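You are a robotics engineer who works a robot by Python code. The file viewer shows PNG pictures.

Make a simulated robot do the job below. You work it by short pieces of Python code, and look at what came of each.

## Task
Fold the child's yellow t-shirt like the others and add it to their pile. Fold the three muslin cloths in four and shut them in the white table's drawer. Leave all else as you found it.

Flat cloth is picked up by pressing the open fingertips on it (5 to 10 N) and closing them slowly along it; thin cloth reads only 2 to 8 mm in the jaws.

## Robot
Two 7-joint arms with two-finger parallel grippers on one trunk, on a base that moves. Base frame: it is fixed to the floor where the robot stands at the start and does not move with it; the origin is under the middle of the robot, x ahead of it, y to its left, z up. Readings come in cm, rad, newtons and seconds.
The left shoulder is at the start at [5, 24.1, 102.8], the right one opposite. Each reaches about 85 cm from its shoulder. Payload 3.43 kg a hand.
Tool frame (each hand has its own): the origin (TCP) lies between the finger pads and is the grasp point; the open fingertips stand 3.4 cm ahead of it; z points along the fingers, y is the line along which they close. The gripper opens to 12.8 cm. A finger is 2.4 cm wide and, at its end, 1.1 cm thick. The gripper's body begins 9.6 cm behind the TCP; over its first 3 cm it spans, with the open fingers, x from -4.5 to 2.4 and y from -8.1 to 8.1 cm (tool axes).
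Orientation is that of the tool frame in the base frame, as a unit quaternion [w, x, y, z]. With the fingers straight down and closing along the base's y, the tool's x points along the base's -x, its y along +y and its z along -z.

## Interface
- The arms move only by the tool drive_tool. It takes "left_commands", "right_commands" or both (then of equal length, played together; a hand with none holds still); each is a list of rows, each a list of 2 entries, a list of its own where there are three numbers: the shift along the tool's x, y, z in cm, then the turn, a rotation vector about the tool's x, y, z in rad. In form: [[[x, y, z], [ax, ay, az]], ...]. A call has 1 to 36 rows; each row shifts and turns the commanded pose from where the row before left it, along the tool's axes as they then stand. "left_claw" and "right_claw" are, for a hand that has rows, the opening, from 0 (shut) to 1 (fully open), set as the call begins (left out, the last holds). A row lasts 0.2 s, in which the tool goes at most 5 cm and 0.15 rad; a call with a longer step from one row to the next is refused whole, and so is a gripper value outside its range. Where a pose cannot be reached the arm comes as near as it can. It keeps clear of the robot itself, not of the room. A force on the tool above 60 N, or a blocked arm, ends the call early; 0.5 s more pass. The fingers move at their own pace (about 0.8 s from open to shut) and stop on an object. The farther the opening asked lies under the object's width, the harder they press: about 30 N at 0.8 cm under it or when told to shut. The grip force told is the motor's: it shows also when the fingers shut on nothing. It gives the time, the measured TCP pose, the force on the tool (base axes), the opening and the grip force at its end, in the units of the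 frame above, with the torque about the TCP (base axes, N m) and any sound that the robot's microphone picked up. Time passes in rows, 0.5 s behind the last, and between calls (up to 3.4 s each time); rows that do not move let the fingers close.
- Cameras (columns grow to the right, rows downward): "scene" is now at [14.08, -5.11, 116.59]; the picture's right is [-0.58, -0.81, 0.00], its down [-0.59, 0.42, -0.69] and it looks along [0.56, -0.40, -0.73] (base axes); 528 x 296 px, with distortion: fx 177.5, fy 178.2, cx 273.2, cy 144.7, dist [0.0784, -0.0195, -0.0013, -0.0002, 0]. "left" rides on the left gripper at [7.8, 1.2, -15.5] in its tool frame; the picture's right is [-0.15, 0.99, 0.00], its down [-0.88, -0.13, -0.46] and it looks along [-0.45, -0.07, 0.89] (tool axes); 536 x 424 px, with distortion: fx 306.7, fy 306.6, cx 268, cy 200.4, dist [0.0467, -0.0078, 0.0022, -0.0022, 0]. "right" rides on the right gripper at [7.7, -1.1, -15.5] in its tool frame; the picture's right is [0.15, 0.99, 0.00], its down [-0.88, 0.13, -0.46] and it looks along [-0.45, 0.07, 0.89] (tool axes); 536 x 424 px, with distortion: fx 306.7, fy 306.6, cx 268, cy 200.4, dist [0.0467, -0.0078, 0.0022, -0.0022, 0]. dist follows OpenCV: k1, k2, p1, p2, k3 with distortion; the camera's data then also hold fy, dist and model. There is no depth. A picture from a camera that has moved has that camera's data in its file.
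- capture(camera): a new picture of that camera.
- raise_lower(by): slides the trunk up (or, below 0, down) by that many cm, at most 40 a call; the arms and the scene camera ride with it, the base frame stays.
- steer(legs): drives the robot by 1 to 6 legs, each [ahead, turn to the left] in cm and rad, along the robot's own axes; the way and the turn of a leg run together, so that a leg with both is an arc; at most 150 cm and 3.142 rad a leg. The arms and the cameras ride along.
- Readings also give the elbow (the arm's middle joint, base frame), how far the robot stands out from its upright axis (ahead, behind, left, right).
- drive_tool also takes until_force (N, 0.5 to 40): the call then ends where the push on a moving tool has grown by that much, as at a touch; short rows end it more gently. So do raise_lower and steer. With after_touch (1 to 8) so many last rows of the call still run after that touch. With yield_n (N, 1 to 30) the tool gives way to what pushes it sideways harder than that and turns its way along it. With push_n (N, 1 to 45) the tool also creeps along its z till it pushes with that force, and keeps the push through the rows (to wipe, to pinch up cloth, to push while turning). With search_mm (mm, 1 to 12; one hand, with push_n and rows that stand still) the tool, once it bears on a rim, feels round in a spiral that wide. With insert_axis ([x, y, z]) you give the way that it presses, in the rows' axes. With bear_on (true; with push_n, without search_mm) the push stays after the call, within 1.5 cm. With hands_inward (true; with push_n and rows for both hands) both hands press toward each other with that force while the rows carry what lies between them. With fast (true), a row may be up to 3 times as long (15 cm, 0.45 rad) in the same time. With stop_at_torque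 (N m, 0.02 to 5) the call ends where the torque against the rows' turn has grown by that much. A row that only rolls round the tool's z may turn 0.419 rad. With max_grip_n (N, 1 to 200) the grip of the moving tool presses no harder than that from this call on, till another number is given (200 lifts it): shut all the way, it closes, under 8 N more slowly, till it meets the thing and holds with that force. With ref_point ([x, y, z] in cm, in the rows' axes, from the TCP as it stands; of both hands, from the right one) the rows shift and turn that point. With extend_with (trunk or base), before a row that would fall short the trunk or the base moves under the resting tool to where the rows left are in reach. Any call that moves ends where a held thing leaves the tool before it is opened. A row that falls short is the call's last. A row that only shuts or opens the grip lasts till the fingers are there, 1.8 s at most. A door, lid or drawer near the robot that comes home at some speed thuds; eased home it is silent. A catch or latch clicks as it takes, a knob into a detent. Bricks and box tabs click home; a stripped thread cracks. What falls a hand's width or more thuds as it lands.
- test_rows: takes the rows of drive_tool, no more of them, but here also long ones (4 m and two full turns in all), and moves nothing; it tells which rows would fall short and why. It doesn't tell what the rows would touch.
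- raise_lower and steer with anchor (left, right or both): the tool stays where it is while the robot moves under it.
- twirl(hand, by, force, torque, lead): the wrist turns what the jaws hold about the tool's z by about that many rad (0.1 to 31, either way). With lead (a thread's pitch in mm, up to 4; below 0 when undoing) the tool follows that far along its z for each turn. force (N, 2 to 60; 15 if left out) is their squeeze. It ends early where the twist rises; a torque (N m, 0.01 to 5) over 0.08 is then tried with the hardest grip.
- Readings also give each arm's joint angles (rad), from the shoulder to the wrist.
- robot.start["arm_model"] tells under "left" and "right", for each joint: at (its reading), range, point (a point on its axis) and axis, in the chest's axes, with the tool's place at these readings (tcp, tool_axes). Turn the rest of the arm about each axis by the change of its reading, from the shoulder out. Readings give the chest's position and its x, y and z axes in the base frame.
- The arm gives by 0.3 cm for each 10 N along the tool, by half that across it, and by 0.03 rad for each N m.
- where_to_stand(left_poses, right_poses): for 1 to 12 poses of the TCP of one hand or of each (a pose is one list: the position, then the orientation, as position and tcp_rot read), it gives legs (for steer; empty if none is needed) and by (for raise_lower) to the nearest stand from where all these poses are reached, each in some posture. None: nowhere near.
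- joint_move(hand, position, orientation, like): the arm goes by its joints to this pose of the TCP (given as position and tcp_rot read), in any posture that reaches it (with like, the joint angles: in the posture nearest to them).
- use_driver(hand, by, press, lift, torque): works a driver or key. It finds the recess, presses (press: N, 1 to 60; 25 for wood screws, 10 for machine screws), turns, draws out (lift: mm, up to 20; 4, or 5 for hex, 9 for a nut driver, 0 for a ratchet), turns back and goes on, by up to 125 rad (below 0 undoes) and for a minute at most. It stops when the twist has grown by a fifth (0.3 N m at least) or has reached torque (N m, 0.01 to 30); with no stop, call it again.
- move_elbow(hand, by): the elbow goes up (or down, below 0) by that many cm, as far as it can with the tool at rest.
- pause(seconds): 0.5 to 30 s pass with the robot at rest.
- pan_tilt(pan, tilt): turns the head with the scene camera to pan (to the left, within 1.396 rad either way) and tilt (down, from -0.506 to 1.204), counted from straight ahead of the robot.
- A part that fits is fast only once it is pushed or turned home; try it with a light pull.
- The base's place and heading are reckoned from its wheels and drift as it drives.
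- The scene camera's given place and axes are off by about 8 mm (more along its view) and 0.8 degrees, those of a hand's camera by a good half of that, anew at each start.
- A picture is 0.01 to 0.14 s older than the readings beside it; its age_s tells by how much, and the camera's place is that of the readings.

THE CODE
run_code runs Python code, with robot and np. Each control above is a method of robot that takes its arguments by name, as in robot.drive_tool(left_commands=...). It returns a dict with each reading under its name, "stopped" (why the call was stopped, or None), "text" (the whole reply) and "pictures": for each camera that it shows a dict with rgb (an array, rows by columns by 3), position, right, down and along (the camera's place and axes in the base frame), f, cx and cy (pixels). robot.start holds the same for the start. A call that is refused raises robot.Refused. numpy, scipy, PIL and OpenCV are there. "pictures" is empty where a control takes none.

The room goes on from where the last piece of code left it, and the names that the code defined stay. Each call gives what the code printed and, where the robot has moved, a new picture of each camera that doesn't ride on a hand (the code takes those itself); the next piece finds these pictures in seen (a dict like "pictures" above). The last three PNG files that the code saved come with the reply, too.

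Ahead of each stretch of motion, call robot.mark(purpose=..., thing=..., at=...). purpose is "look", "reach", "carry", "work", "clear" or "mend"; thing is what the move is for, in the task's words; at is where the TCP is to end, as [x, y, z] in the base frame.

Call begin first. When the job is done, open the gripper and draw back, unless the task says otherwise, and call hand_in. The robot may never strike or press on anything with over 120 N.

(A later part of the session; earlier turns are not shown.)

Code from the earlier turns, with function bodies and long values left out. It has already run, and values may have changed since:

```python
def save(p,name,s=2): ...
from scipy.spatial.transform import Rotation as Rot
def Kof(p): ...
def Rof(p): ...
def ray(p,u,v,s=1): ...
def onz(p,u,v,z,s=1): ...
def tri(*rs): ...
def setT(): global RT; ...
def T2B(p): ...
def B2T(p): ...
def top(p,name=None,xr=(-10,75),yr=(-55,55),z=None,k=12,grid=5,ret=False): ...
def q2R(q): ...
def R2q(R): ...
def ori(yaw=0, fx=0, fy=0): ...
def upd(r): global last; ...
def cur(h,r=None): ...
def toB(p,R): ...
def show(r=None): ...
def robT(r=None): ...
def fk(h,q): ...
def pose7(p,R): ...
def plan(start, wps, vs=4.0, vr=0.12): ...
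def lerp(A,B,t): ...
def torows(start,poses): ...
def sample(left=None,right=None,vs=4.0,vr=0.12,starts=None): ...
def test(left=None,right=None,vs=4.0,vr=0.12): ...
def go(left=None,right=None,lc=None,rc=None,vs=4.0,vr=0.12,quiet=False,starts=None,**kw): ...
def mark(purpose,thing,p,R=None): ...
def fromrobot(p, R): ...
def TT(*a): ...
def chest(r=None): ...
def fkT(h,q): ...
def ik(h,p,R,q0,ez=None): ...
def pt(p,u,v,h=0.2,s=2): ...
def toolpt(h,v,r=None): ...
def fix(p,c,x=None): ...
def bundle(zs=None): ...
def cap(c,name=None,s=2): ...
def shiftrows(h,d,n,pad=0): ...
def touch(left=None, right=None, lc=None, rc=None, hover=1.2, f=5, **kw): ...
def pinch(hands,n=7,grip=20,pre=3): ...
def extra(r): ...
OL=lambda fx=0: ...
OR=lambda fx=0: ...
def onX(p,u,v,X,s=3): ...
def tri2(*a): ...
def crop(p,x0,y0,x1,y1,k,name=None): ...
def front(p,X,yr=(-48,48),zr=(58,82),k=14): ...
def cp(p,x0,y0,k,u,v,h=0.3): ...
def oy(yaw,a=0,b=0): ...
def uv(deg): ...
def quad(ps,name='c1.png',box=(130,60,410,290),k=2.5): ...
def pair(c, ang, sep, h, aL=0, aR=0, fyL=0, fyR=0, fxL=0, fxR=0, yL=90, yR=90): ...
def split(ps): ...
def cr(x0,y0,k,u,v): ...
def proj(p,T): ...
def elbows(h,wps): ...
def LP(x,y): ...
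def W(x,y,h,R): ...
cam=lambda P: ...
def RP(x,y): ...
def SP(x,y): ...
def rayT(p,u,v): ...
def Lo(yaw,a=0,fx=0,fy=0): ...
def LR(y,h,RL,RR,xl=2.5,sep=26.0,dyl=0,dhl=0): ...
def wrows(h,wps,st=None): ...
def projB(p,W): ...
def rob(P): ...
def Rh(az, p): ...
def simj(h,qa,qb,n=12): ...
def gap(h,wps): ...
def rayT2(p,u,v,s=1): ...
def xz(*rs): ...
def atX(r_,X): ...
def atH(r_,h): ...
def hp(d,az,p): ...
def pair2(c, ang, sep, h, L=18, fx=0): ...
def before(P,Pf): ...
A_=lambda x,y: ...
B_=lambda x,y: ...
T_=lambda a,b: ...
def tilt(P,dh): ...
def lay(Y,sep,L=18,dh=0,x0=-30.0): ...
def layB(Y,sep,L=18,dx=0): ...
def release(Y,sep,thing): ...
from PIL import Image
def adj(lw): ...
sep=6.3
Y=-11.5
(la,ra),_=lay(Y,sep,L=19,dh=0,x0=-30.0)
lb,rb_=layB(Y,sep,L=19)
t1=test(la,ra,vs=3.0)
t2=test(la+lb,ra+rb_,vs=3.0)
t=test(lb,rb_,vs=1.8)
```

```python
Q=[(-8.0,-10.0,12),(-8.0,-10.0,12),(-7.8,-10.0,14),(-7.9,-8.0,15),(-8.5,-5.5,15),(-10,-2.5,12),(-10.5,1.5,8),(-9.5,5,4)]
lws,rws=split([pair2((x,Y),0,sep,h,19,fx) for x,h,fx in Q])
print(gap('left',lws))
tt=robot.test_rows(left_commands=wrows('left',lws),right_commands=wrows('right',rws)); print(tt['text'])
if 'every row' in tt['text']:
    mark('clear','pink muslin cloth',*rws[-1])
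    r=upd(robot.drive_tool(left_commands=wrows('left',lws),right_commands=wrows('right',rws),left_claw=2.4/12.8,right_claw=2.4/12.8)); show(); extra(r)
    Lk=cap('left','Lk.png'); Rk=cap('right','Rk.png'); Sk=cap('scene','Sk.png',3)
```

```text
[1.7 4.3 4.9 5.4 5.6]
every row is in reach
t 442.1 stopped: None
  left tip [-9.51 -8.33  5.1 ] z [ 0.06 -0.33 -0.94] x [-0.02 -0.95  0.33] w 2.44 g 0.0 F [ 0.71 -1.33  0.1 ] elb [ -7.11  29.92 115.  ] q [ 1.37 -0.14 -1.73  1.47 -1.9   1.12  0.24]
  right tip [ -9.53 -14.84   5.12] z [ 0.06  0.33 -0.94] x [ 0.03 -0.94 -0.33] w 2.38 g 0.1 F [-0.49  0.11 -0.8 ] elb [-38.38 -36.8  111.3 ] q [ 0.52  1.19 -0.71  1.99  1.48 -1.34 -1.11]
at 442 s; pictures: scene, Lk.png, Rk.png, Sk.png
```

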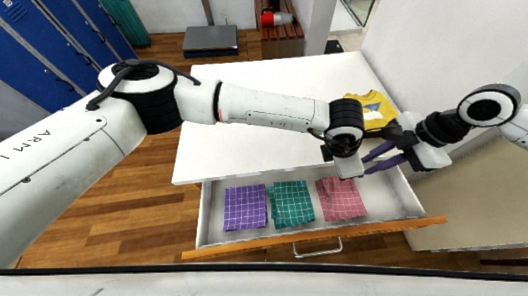

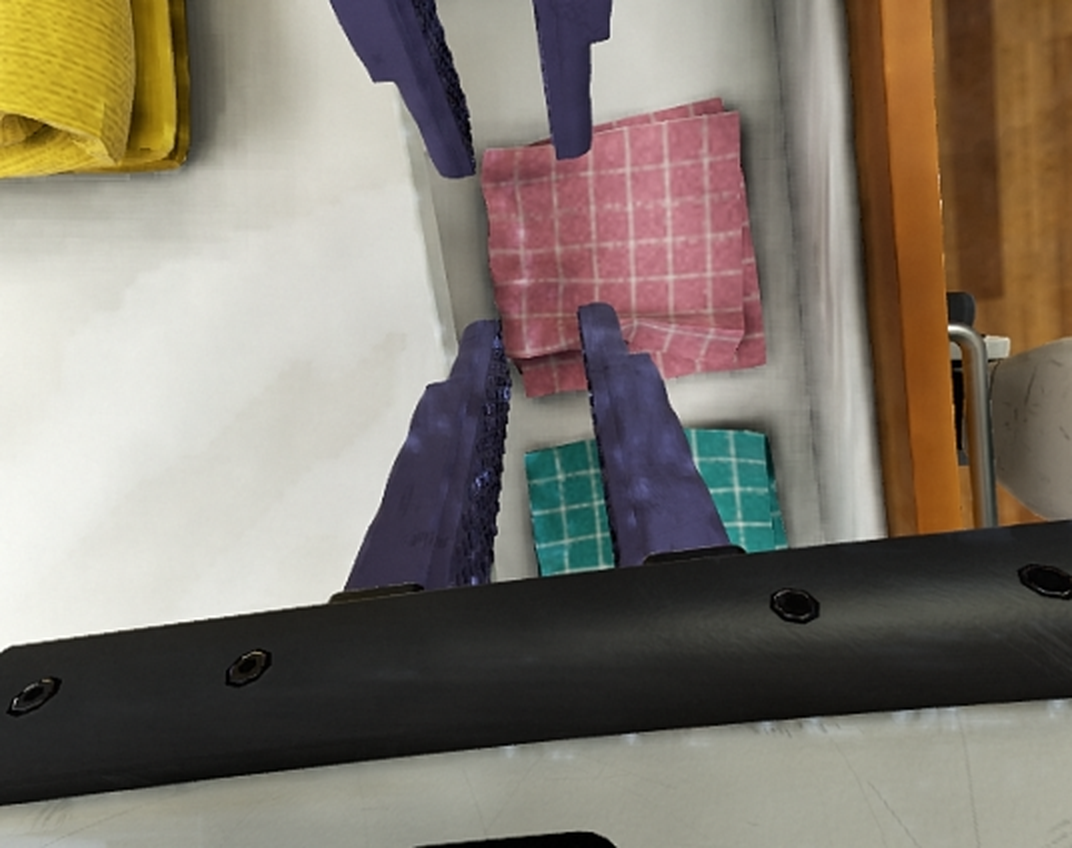

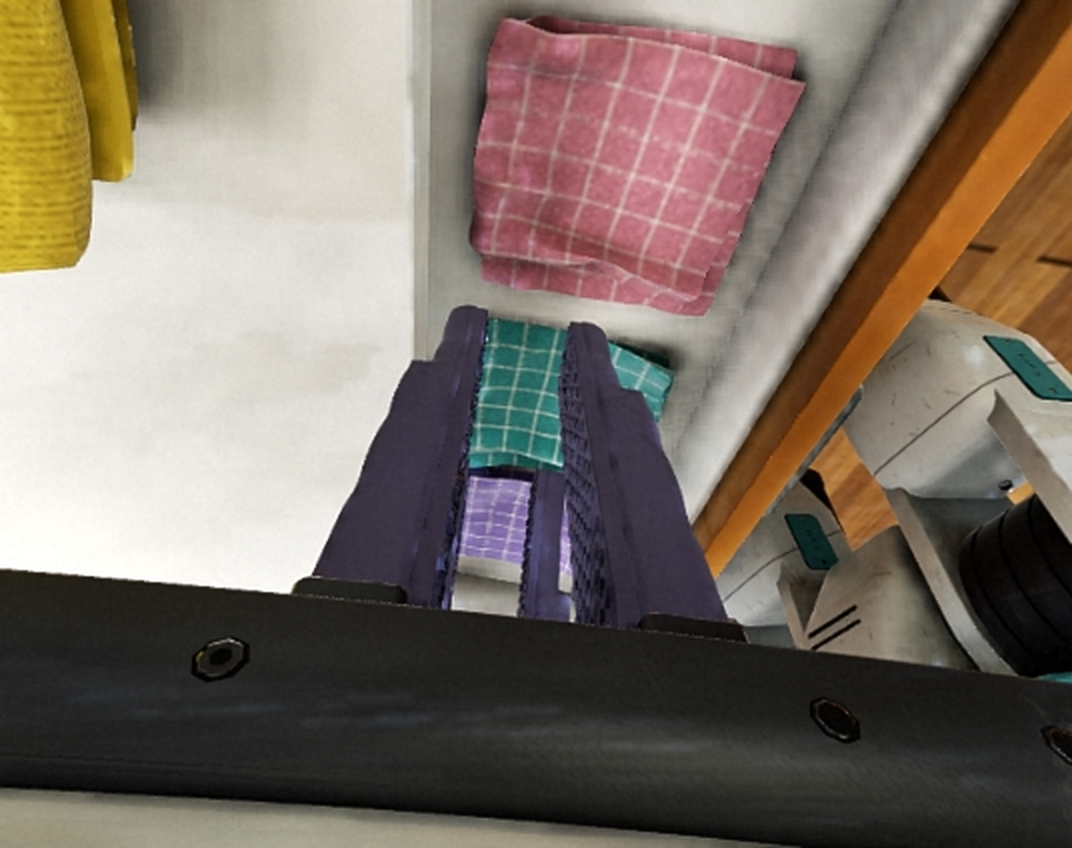

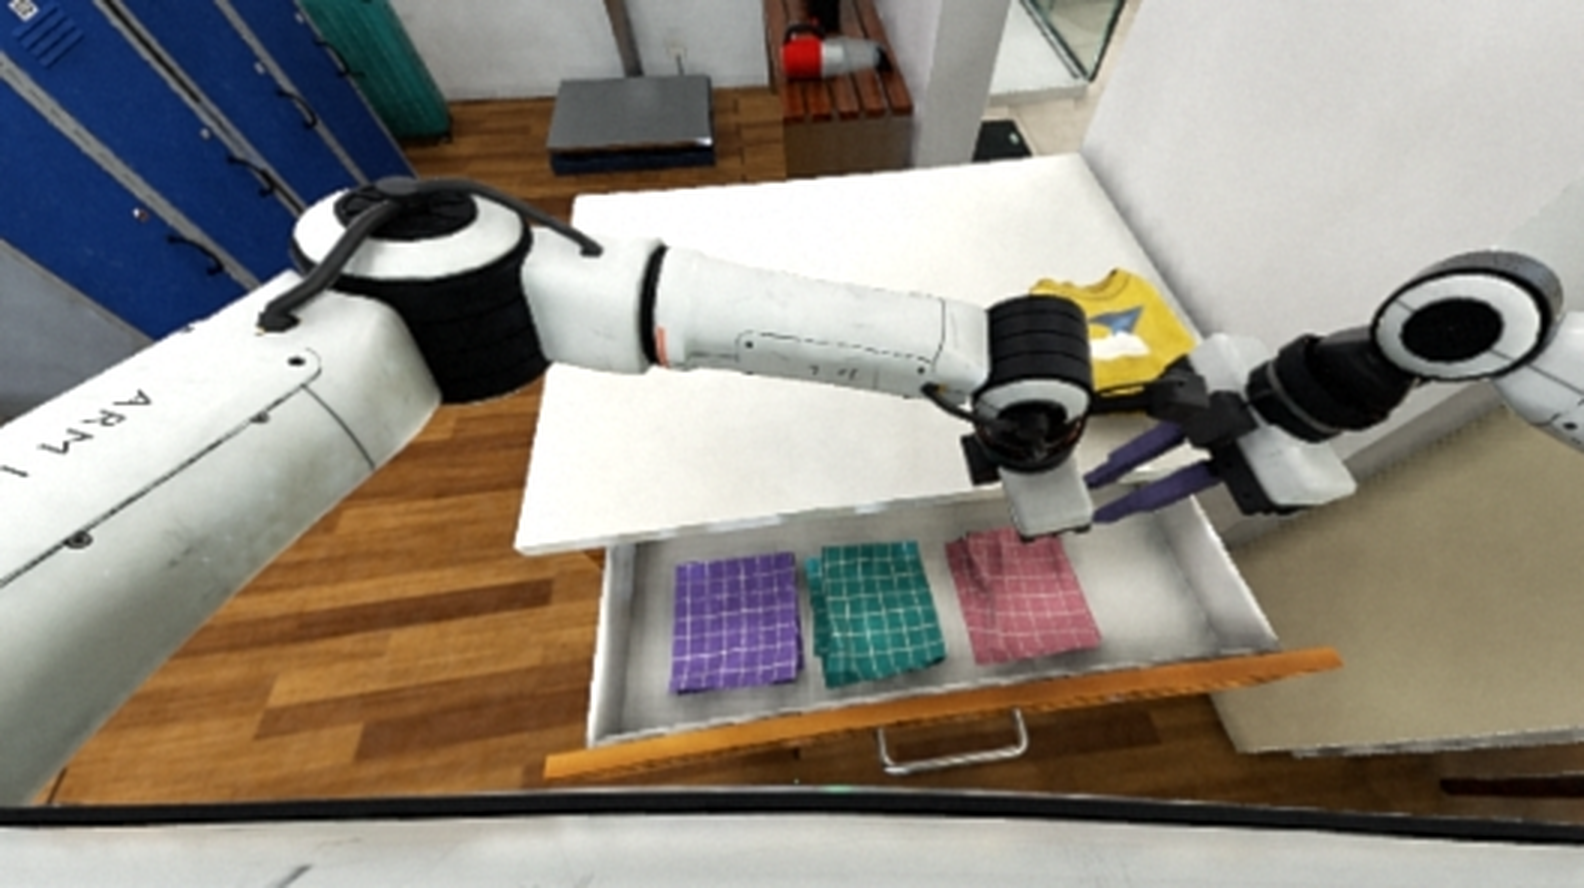

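```python
print(cur('right')[1].as_matrix().round(2), Rh(19,86).as_matrix().round(2))
# fascia position now
for p,u,v in [(Lk,945,330),(Lk,935,60)]:
    print('fascia outer top edge',pt(p,u,v,-3.0))
print('bar',pt(Lk,985,450,-7.9))
app=[W(-20,-13.8,4.5,Rh(21,75)),W(-27.0,-12.5,1.0,Rh(24,63)),W(-28.5,-11.3,-5,Rh(25,54)),W(-27.5,-11,-8.6,Rh(25,48))]
psh=[W(-25.5,-11,-8.8,Rh(25,46)),W(-13,-11,-9.0,Rh(20,32)),W(-2.0,-11,-9.2,Rh(15,20)),W(1.2,-11,-9.2,Rh(15,20))]
RL2=cur('left')[1]
lret=[W(-7,2,10,RL2),W(-3,14,14,RL2)]
t=test(lret,app,vs=4)
t=test(None,app+psh,vs=3)
elbows('right',app+psh); elbows('left',lret)
print(gap('right',app+psh))
```

```text
[[ 0.03 -1.    0.06]
 [-0.94 -0.    0.33]
 [-0.33 -0.07 -0.94]] [[ 0.02 -1.    0.07]
 [-0.95 -0.    0.33]
 [-0.32 -0.07 -0.94]]
fascia outer top edge [-25.43  -6.33]
fascia outer top edge [-25.58 -16.99]
bar [-29.23   0.42]
8 rows: every row is in reach
20 rows: every row is in reach
[-13.2 -14.5   4.9] err 0.0 elbow [-42.2 -38.2  36. ] wrist [-16.6 -23.7  30. ] q [ 0.39  1.39 -0.72  2.16  1.49 -1.1  -1.1 ]
[-23.5 -13.1   2.7] err 0.0 elbow [-48.  -37.6  47.5] wrist [-32.5 -23.5  26. ] q [ 0.39  1.83 -1.36  2.46  0.97 -0.28 -0.91]
[-28.3 -11.2  -5.7] err 0.0 elbow [-46.1 -38.4  39.3] wrist [-43.1 -22.7  13.9] q [ 0.11  1.56 -1.64  2.19 -1.49 -0.48  1.06]
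[-18.7 -11.   -8.9] err 0.0 elbow [-44.4 -36.9  31.5] wrist [-38.3 -21.2   6.6] q [ 0.16  1.3  -1.57  1.94 -1.53 -0.61  1.05]
[ -6.7 -11.   -9.1] err 0.0 elbow [-41.1 -34.   25.3] wrist [-30.1 -19.    1.8] q [ 0.25  1.06 -1.48  1.7  -1.5  -0.67  0.99]
[  1.2 -11.   -9.2] err 0.0 elbow [-37.8 -31.5  22.3] wrist [-23.3 -18.   -0.3] q [ 0.35  0.9  -1.44  1.51 -1.51 -0.64  1.02]
shoulder [-42.1  -7.7  41.7]
[-8.7 -5.2  6.6] err 0.0 elbow [-6.  33.1 36.2] wrist [-10.5   3.7  32.1] q [ 1.4  -0.04 -1.71  1.6  -1.89  1.13  0.25]
[-6.2  4.3 10.8] err 0.0 elbow [-5.  43.  38.9] wrist [-8.  13.2 36.2] q [ 1.48  0.29 -1.66  1.88 -1.81  1.17  0.18]
[-3. 14. 14.] err 0.0 elbow [-7.4 52.8 40.7] wrist [-4.7 22.8 39.5] q [ 1.54  0.61 -1.61  2.03 -1.68  1.2  -0.02]
[-3. 14. 14.] err 0.0 elbow [-7.4 52.8 40.7] wrist [-4.7 22.8 39.5] q [ 1.54  0.61 -1.61  2.03 -1.68  1.2  -0.02]
shoulder [-35.8  40.1  41.7]
[ 8.7 12.1 15.5 18.5 21.6 22.7 23.4 22.4 18.6 14.9 11.3  8.2  6.3  6.2  3. ]
at 442 s; pictures: scene
```

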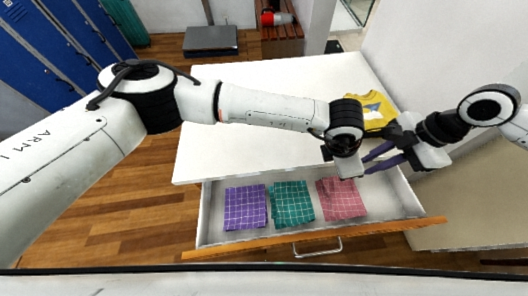

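```python
app[-1]=W(-26.8,-11,-8.6,Rh(25,48))
t=test(lret,app,vs=3.5)
if 'every row' in t['text']:
    mark('reach',"white table's drawer",*app[-1])
    r=go(lret,app,lc=9,rc=0,vs=3.5)
    Rl=cap('right','Rl.png'); Sl=cap('scene','Sl.png',3)
```

```text
9 rows: every row is in reach
t 445.3 stopped: None
  left tip [-3.09 13.95 14.08] z [ 0.07 -0.33 -0.94] x [-0.02 -0.94  0.33] w 9.0 g 0.0 F [ 1.08 -0.94  0.  ] elb [ -7.43  52.8  120.7 ] q [ 1.54  0.62 -1.61  2.04 -1.69  1.19 -0.02]
  right tip [-26.79 -10.88  -8.65] z [ 0.61  0.42 -0.67] x [ 0.28 -0.91 -0.31] w 0.0 g 23.3 F [-1.27  0.63 -0.7 ] elb [-65.98  -6.67 101.7 ] q [-0.93  0.04  0.48  2.04  1.34 -1.03 -2.72]
   ["left joints allow a turn about the tool's z of: [2.967, -2.967]", "right joints allow a turn about the tool's z of: [2.443, -0.349]"]
at 445 s; pictures: scene, Rl.png, Sl.png
```

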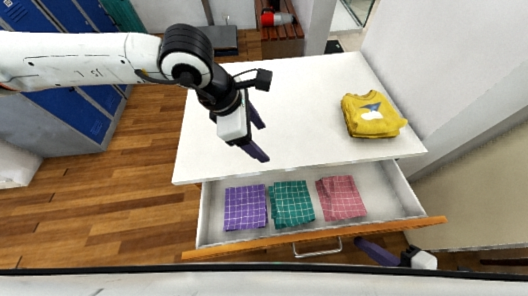

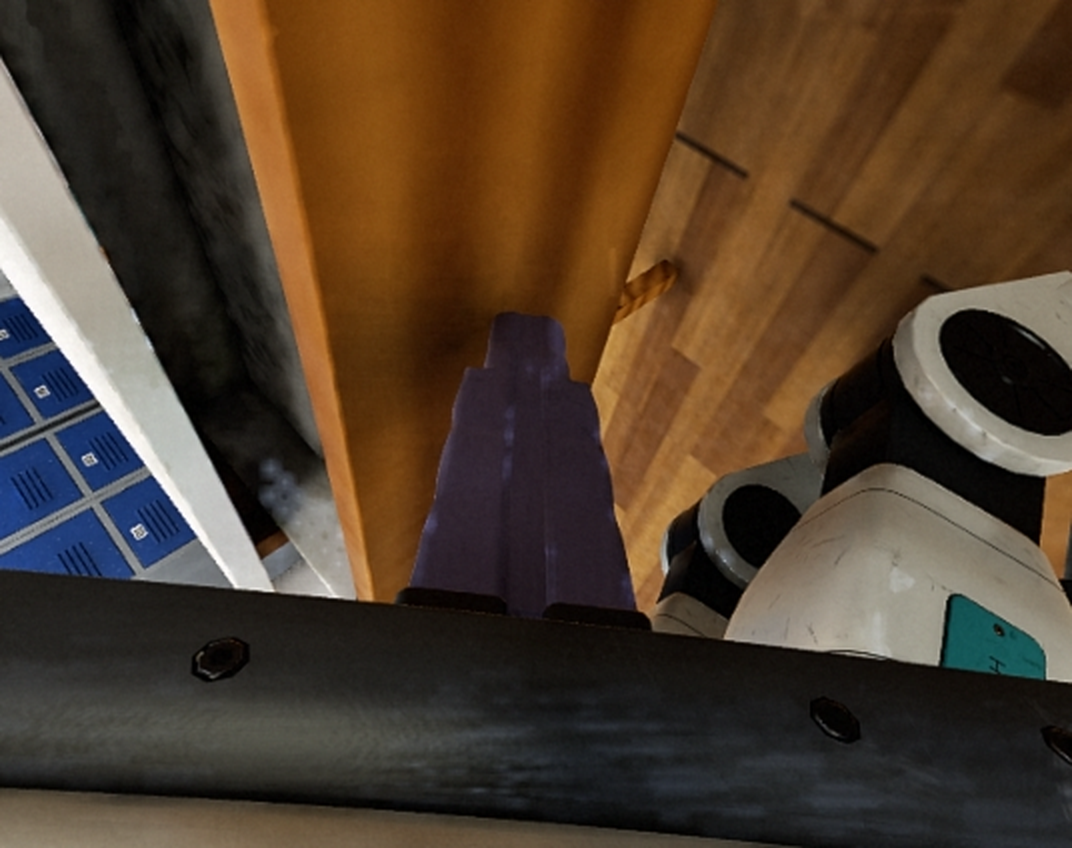

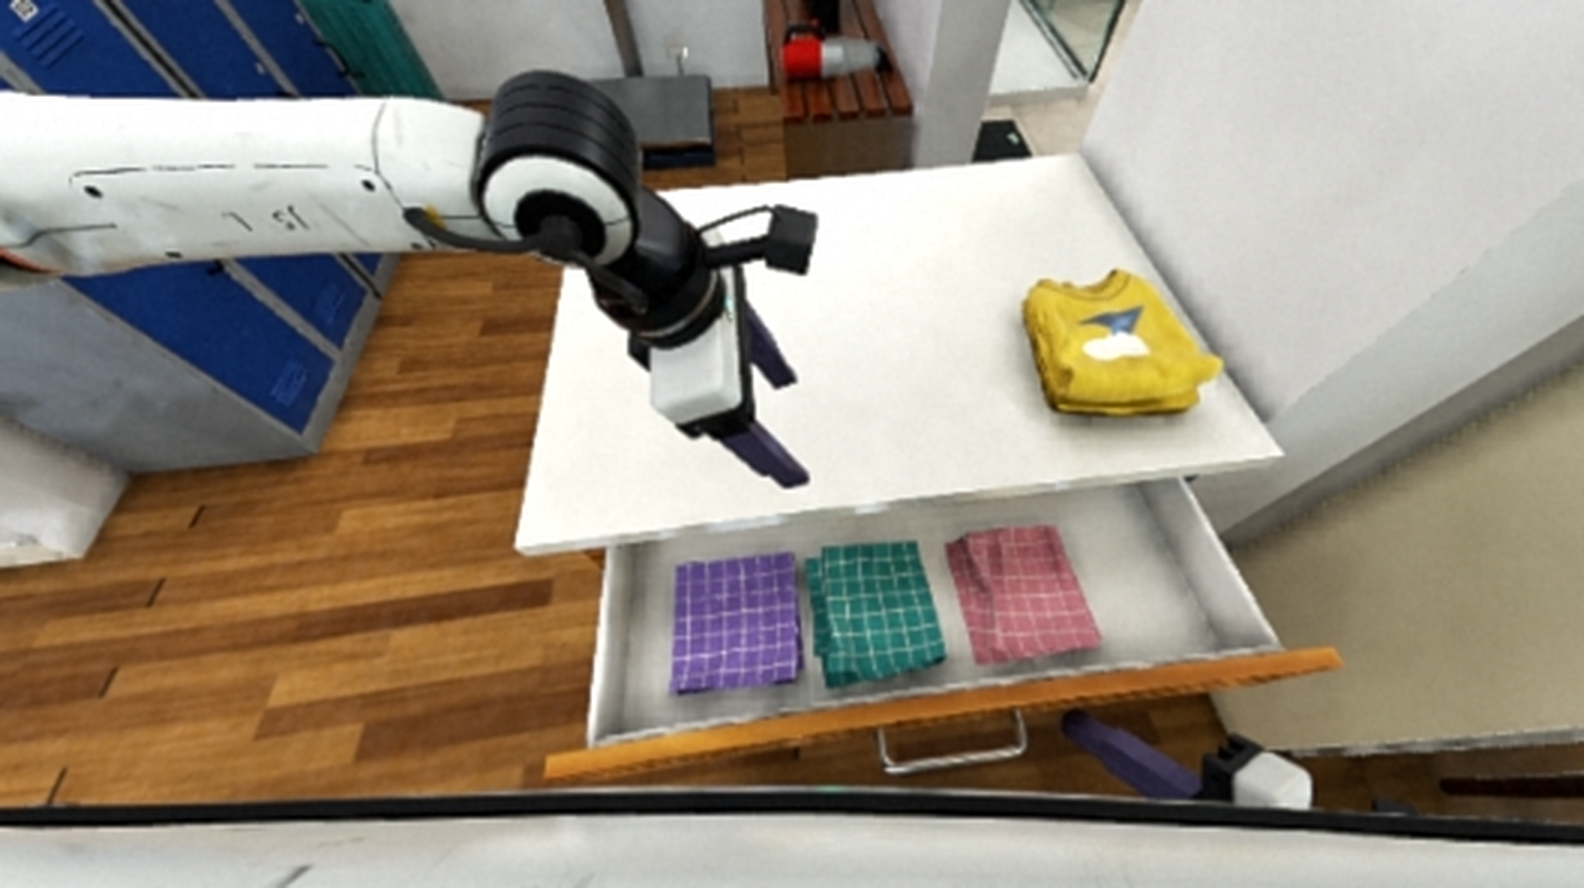

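```python
st=[W(-26.0,-11,-8.7,Rh(25,47.5)),W(-25.2,-11,-8.7,Rh(25,47)),W(-24.0,-11,-8.8,Rh(24.5,45.5)),W(-22.2,-11,-8.8,Rh(24,43.5))]
xs=np.r_[np.linspace(-19.8,-5.4,7),-3.6,-2.4]
st+=[W(x,-11,np.interp(x,[-22,-2.4],[-8.8,-9.2]),Rh(np.interp(x,[-22.2,-2.4],[24,15]),np.interp(x,[-22.2,-2.4],[43.5,20]))) for x in xs]
rows=wrows('right',st)
fin=[[[0,0,0],[0,0,0]]]
tt=robot.test_rows(right_commands=rows+wrows('right',st+[W(1.5,-11,-9.2,Rh(15,20))])[-1:]); print(len(rows),tt['text'])
if 'every row' in tt['text']:
    mark('work',"white table's drawer",np.array([0.2,-11,-9.2]),Rh(15,20))
    r=upd(robot.drive_tool(right_commands=rows)); show(); extra(r)
    Rm=cap('right','Rm.png'); Sm=cap('scene','Sm.png',3)
```

```text
13 right hand would fall short: row 11, 12, 13 (row 11: joint 7 at its end (1 is at the shoulder); short by 1.5 cm and 0.035 rad; another posture of the arm reaches the last pose; with extend_with the robot looks for a place from which the rows are in reach)
at 445 s; pictures: scene
```

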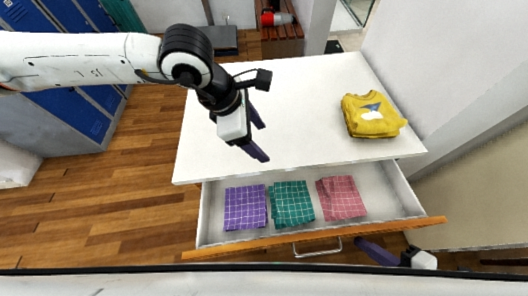

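```python
def Rp(x,roll,az1=15,p1=20):
    k=np.interp(x,[-26.8,-2.4],[0,1])
    return Rh(25+(az1-25)*k,48+(p1-48)*k)*Rot.from_rotvec([0,0,np.radians(roll*k)])
xs=np.r_[-26.0,-25.2,-24.0,-22.2,np.linspace(-19.8,-5.4,7),-3.6,-2.4]
for roll,az1 in [(15,15),(30,15),(0,25),(15,25),(30,25),(45,20)]:
    st=[W(x,-11,np.interp(x,[-26,-2.4],[-8.7,-9.2]),Rp(x,roll,az1)) for x in np.r_[xs,-0.5,1.5]]
    tt=robot.test_rows(right_commands=wrows('right',st)); print(roll,az1,tt['text'][:200], gap('right',st)[-3:])
```

```text
15 15 every row is in reach [6.3 6.  2.2]
30 15 every row is in reach [6.3 5.8 1.9]
0 25 right hand would fall short: row 10, 11, 12, 13 (row 10: joint 7 at its end (1 is at the shoulder); short by 0.6 cm and 0.017 rad; another posture of the arm reaches the last pose; with extend_with th [6.3 5.7 1.9]
15 25 every row is in reach [6.3 4.9 1. ]
30 25 every row is in reach [6.3 4.4 0.5]
45 20 every row is in reach [6.2 4.8 1.1]
at 445 s; pictures: scene
```

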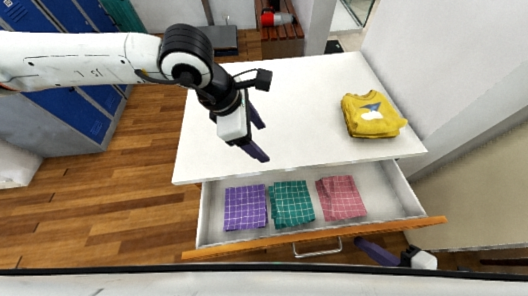

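```python
st=[W(x,-11,np.interp(x,[-26,-2.4],[-8.7,-9.2]),Rp(x,22,15)) for x in xs]
rows=wrows('right',st)
tt=robot.test_rows(right_commands=rows); print(tt['text'])
if 'every row' in tt['text']:
    mark('work',"white table's drawer",np.array([0.2,-11,-9.2]),st[-1][1])
    r=upd(robot.drive_tool(right_commands=rows)); show(); extra(r)
    Rm=cap('right','Rm.png'); Sm=cap('scene','Sm.png',3)
```

```text
every row is in reach
t 448.3 stopped: None
  left tip [-3.11 14.04 14.08] z [ 0.07 -0.33 -0.94] x [-0.02 -0.94  0.33] w 9.0 g 0.0 F [ 0.28 -3.05  0.5 ] elb [ -7.43  52.8  120.7 ] q [ 1.54  0.61 -1.62  2.03 -1.69  1.19 -0.02]
  right tip [ -3.03 -10.49  -8.82] z [ 0.91  0.27 -0.32] x [ 0.11 -0.89 -0.44] w 0.0 g 23.6 F [-15.92   5.88   9.7 ] elb [-51.94  -5.94  92.2 ] q [-0.39 -0.03  0.29  1.59  1.57 -0.7  -2.83]
at 448 s; pictures: scene, Rm.png, Sm.png
```

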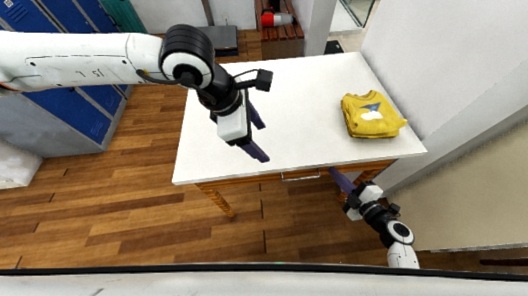

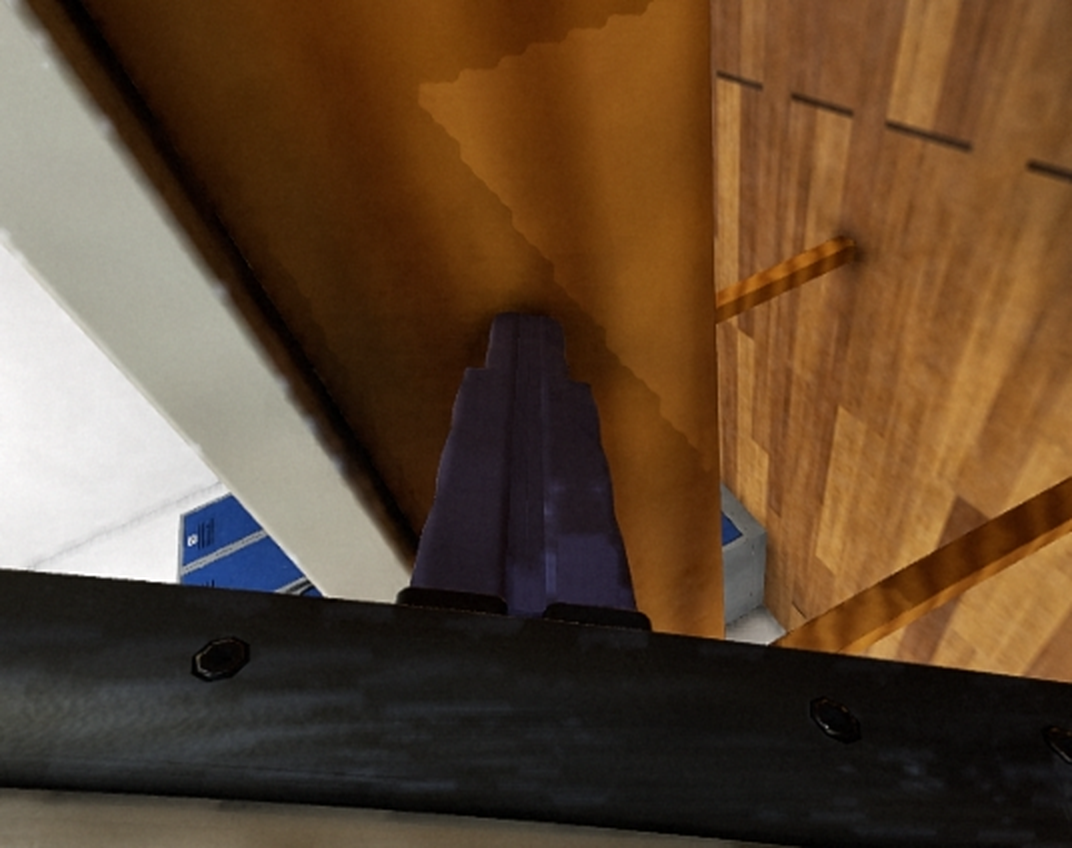

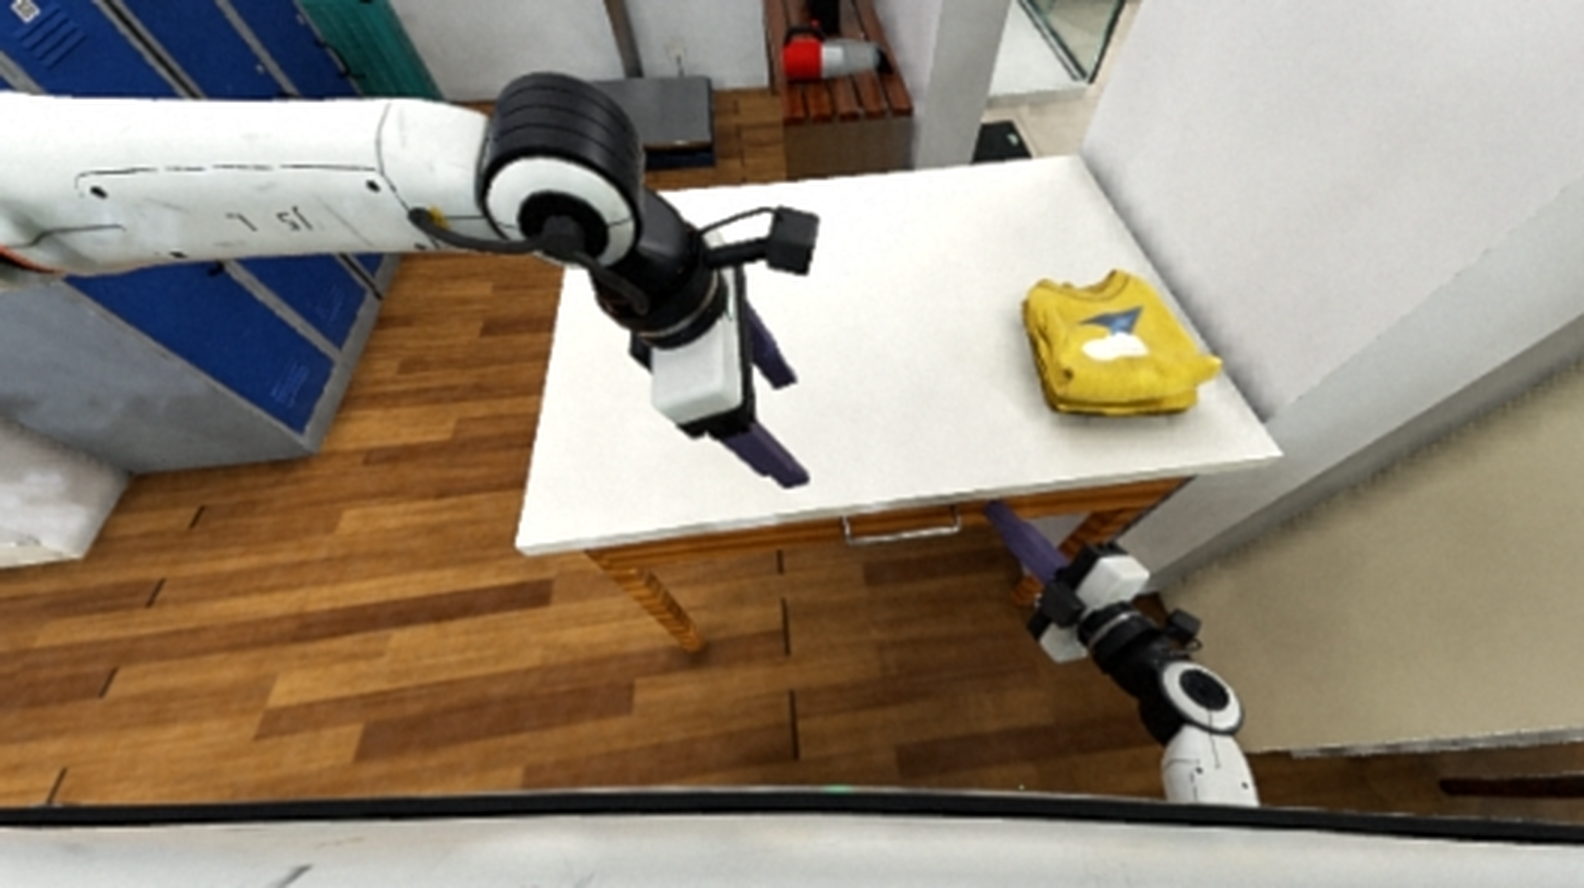

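```python
rows=shiftrows('right',[4.8,0,0],12)
tt=robot.test_rows(right_commands=rows); print(tt['text'])
r=upd(robot.drive_tool(right_commands=rows,until_force=12)); show(); extra(r)
Rn=cap('right','Rn.png'); Sn=cap('scene','Sn.png',3)
```

```text
every row is in reach
t 451.0 stopped: stopped in row 11 (right hand): the force on the tool changed by as much as was asked; the commanded pose now lies on the row's line, as far along as the tool got
  left tip [-3.01 13.96 14.07] z [ 0.07 -0.33 -0.94] x [-0.02 -0.94  0.33] w 9.0 g 0.2 F [-0.53  0.2   2.4 ] elb [ -7.43  52.8  120.7 ] q [ 1.54  0.61 -1.62  2.03 -1.69  1.19 -0.02]
  right tip [  0.25 -10.51  -9.04] z [ 0.9   0.28 -0.32] x [ 0.12 -0.89 -0.44] w 0.0 g 24.1 F [-6.34 -1.76  1.1 ] elb [-49.42  -6.67  91.4 ] q [-0.3  -0.02  0.27  1.52  1.53 -0.67 -2.81]
   ['heard: thud']
at 451 s; pictures: scene, Rn.png, Sn.png
```

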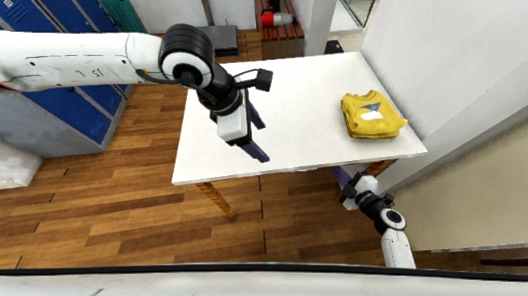

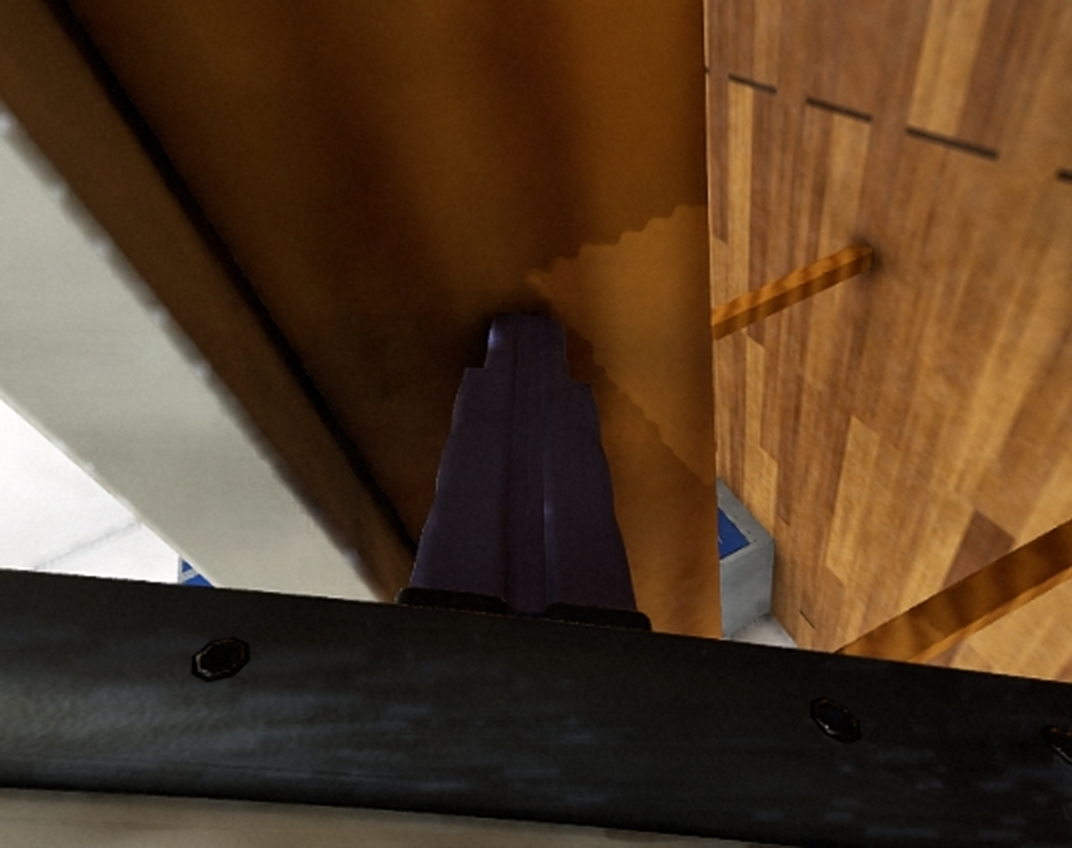

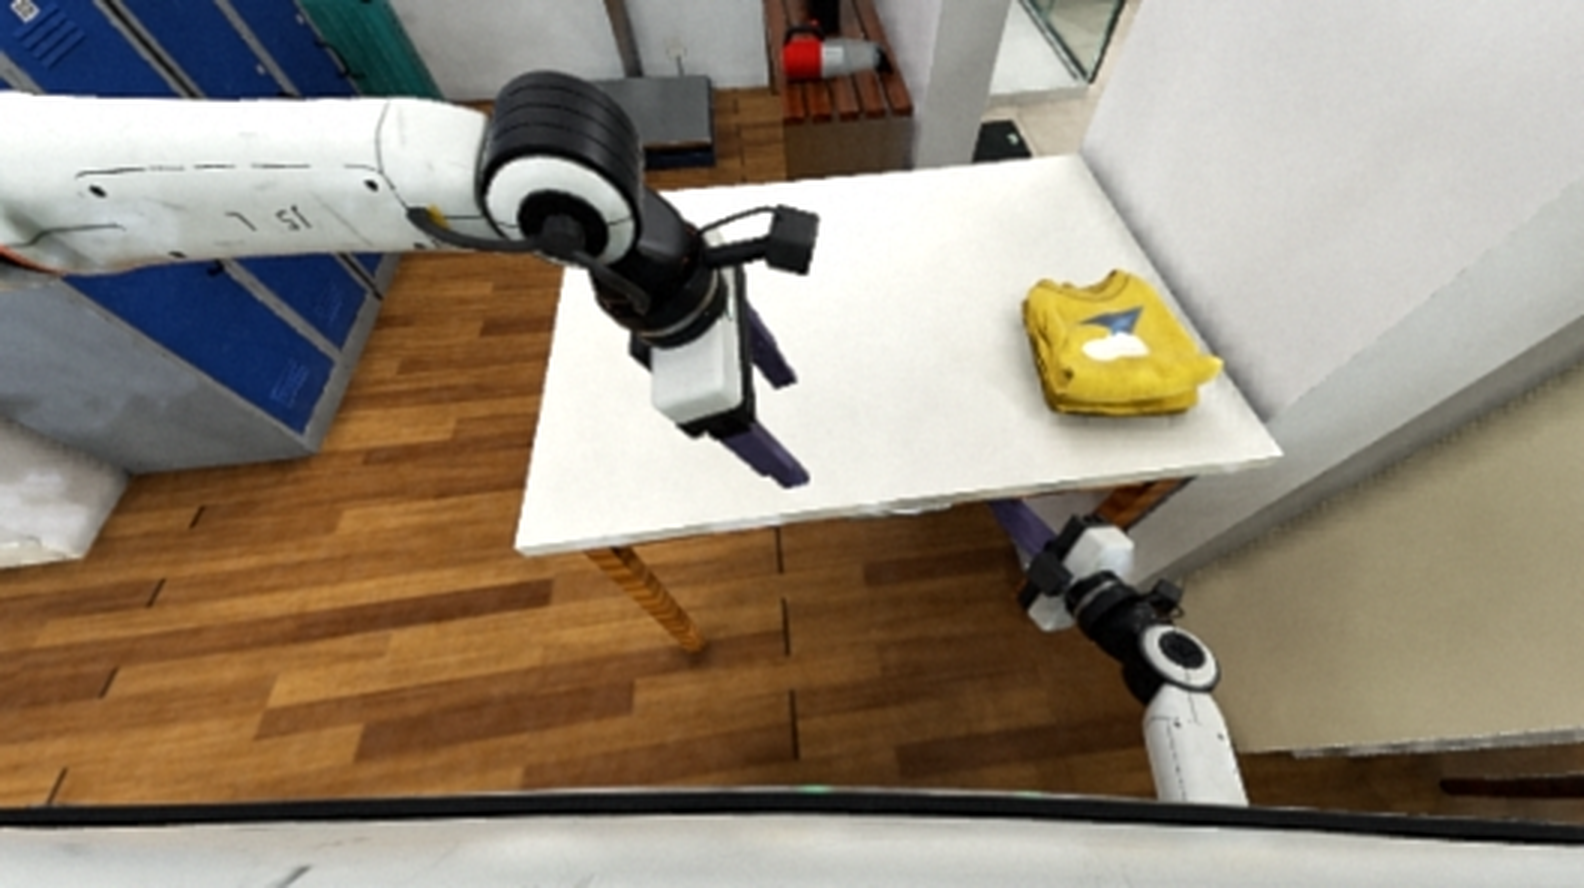

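```python
p0,R0=cur('right')
st=[(p0+[dx,dy,dz],R0) for dx,dy,dz in [(-3,0,-0.2),(-7,-0.5,-0.2),(-11,-1.2,0),(-15,-2,0.5),(-18,-2.8,1),(-19.5,-3.2,1.3)]]
rows=wrows('right',st)
tt=robot.test_rows(right_commands=rows); print(tt['text'])
if 'every row' in tt['text']:
    mark('clear',"white table's drawer",*st[-1])
    r=upd(robot.drive_tool(right_commands=rows,right_claw=7/12.8)); show(); extra(r)
    Ro=cap('right','Ro.png'); Lo_=cap('left','Lo.png'); So=cap('scene','So.png',3)
```

```text
right hand would fall short: row 4, 5, 6 (row 4: the arm would meet the robot's body; short by 1.0 cm and 0.0 rad; another posture of the arm reaches the last pose; with extend_with the robot looks for a place from which the rows are in reach)
at 451 s; pictures: scene
```

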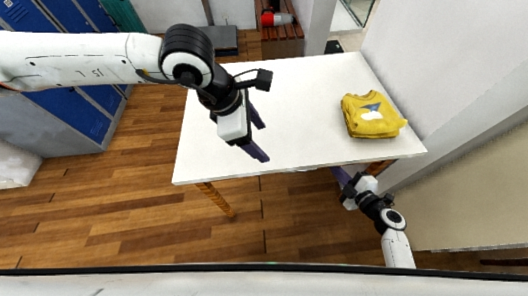

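```python
st=[W(x,-10.8,h,Rp(x,22,15)) for x,h in [(-2.8,-9.2),(-6.5,-9.2),(-10.5,-9.0),(-14.5,-8.6),(-17.5,-8.0),(-19,-7.7)]]
rows=wrows('right',st)
tt=robot.test_rows(right_commands=rows); print(tt['text'])
if 'every row' in tt['text']:
    mark('clear',"white table's drawer",*st[-1])
    r=upd(robot.drive_tool(right_commands=rows,right_claw=7/12.8)); show(); extra(r)
    Ro=cap('right','Ro.png'); Lo_=cap('left','Lo.png'); So=cap('scene','So.png',3)
```

```text
every row is in reach
t 452.7 stopped: None
  left tip [-3.02 13.98 14.03] z [ 0.07 -0.33 -0.94] x [-0.02 -0.94  0.33] w 9.0 g 0.1 F [ 0.89 -0.04  1.5 ] elb [ -7.43  52.8  120.7 ] q [ 1.54  0.62 -1.62  2.03 -1.69  1.19 -0.02]
  right tip [-18.96 -10.82  -7.62] z [ 0.72  0.37 -0.59] x [ 0.21 -0.92 -0.33] w 6.99 g 0.1 F [-0.51  0.65 -0.9 ] elb [-63.81  -9.53  99.4 ] q [-0.83  0.13  0.34  2.    1.36 -0.82 -2.59]
at 453 s; pictures: scene, Ro.png, Lo.png, So.png
```

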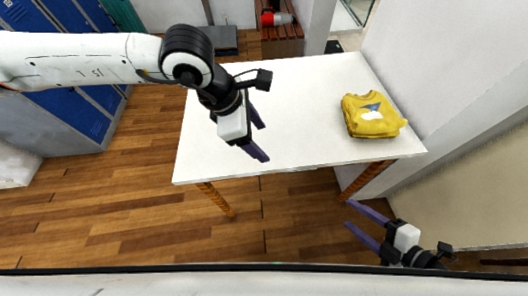

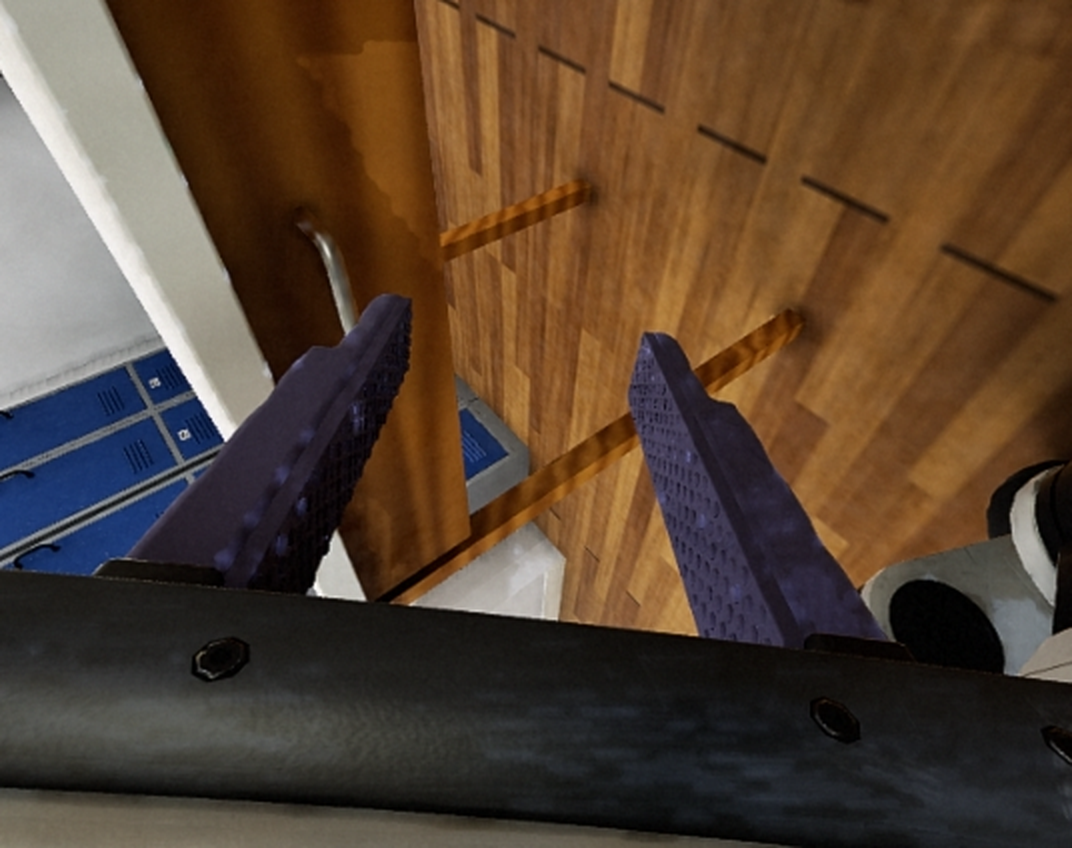

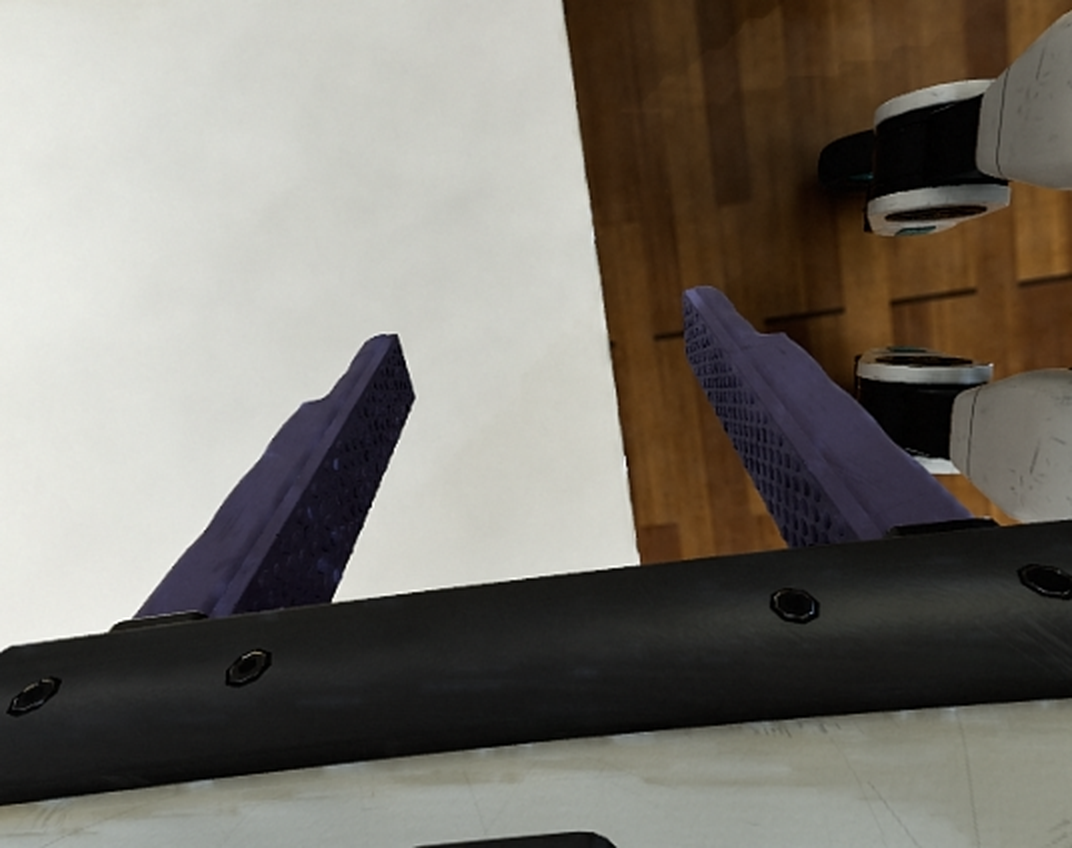

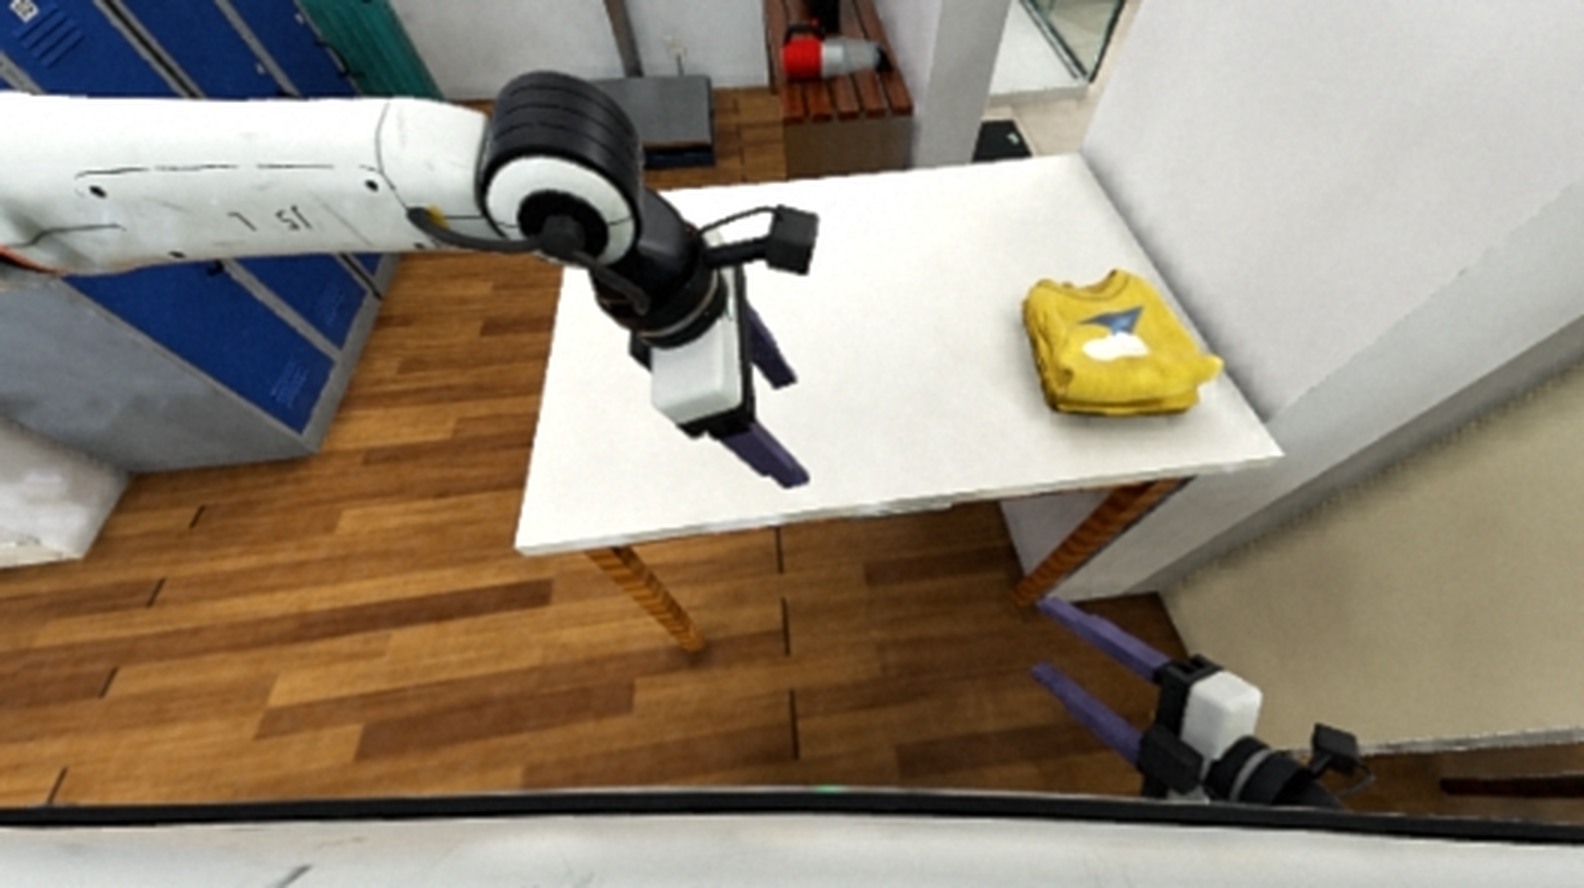

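```python
ims=[cap('scene')['rgb'].astype(float) for _ in range(10)]
m=np.mean(ims,0).astype(np.uint8)
Image.fromarray(m).crop((325,75,425,155)).resize((1000,800),Image.LANCZOS).save('pile.png')
print('handle bar',pt(Ro,335,275,-7.9))
print('nub',pt(So,1218,365,6,3),'pile near right',pt(So,1195,408,1,3),'near left',pt(So,1058,412,0.5,3))
```

```text
handle bar [-2.04 -3.13]
nub [  4.21 -34.16] pile near right [  1.99 -33.49] near left [  3.88 -18.17]
at 453 s; pictures: pile.png
```

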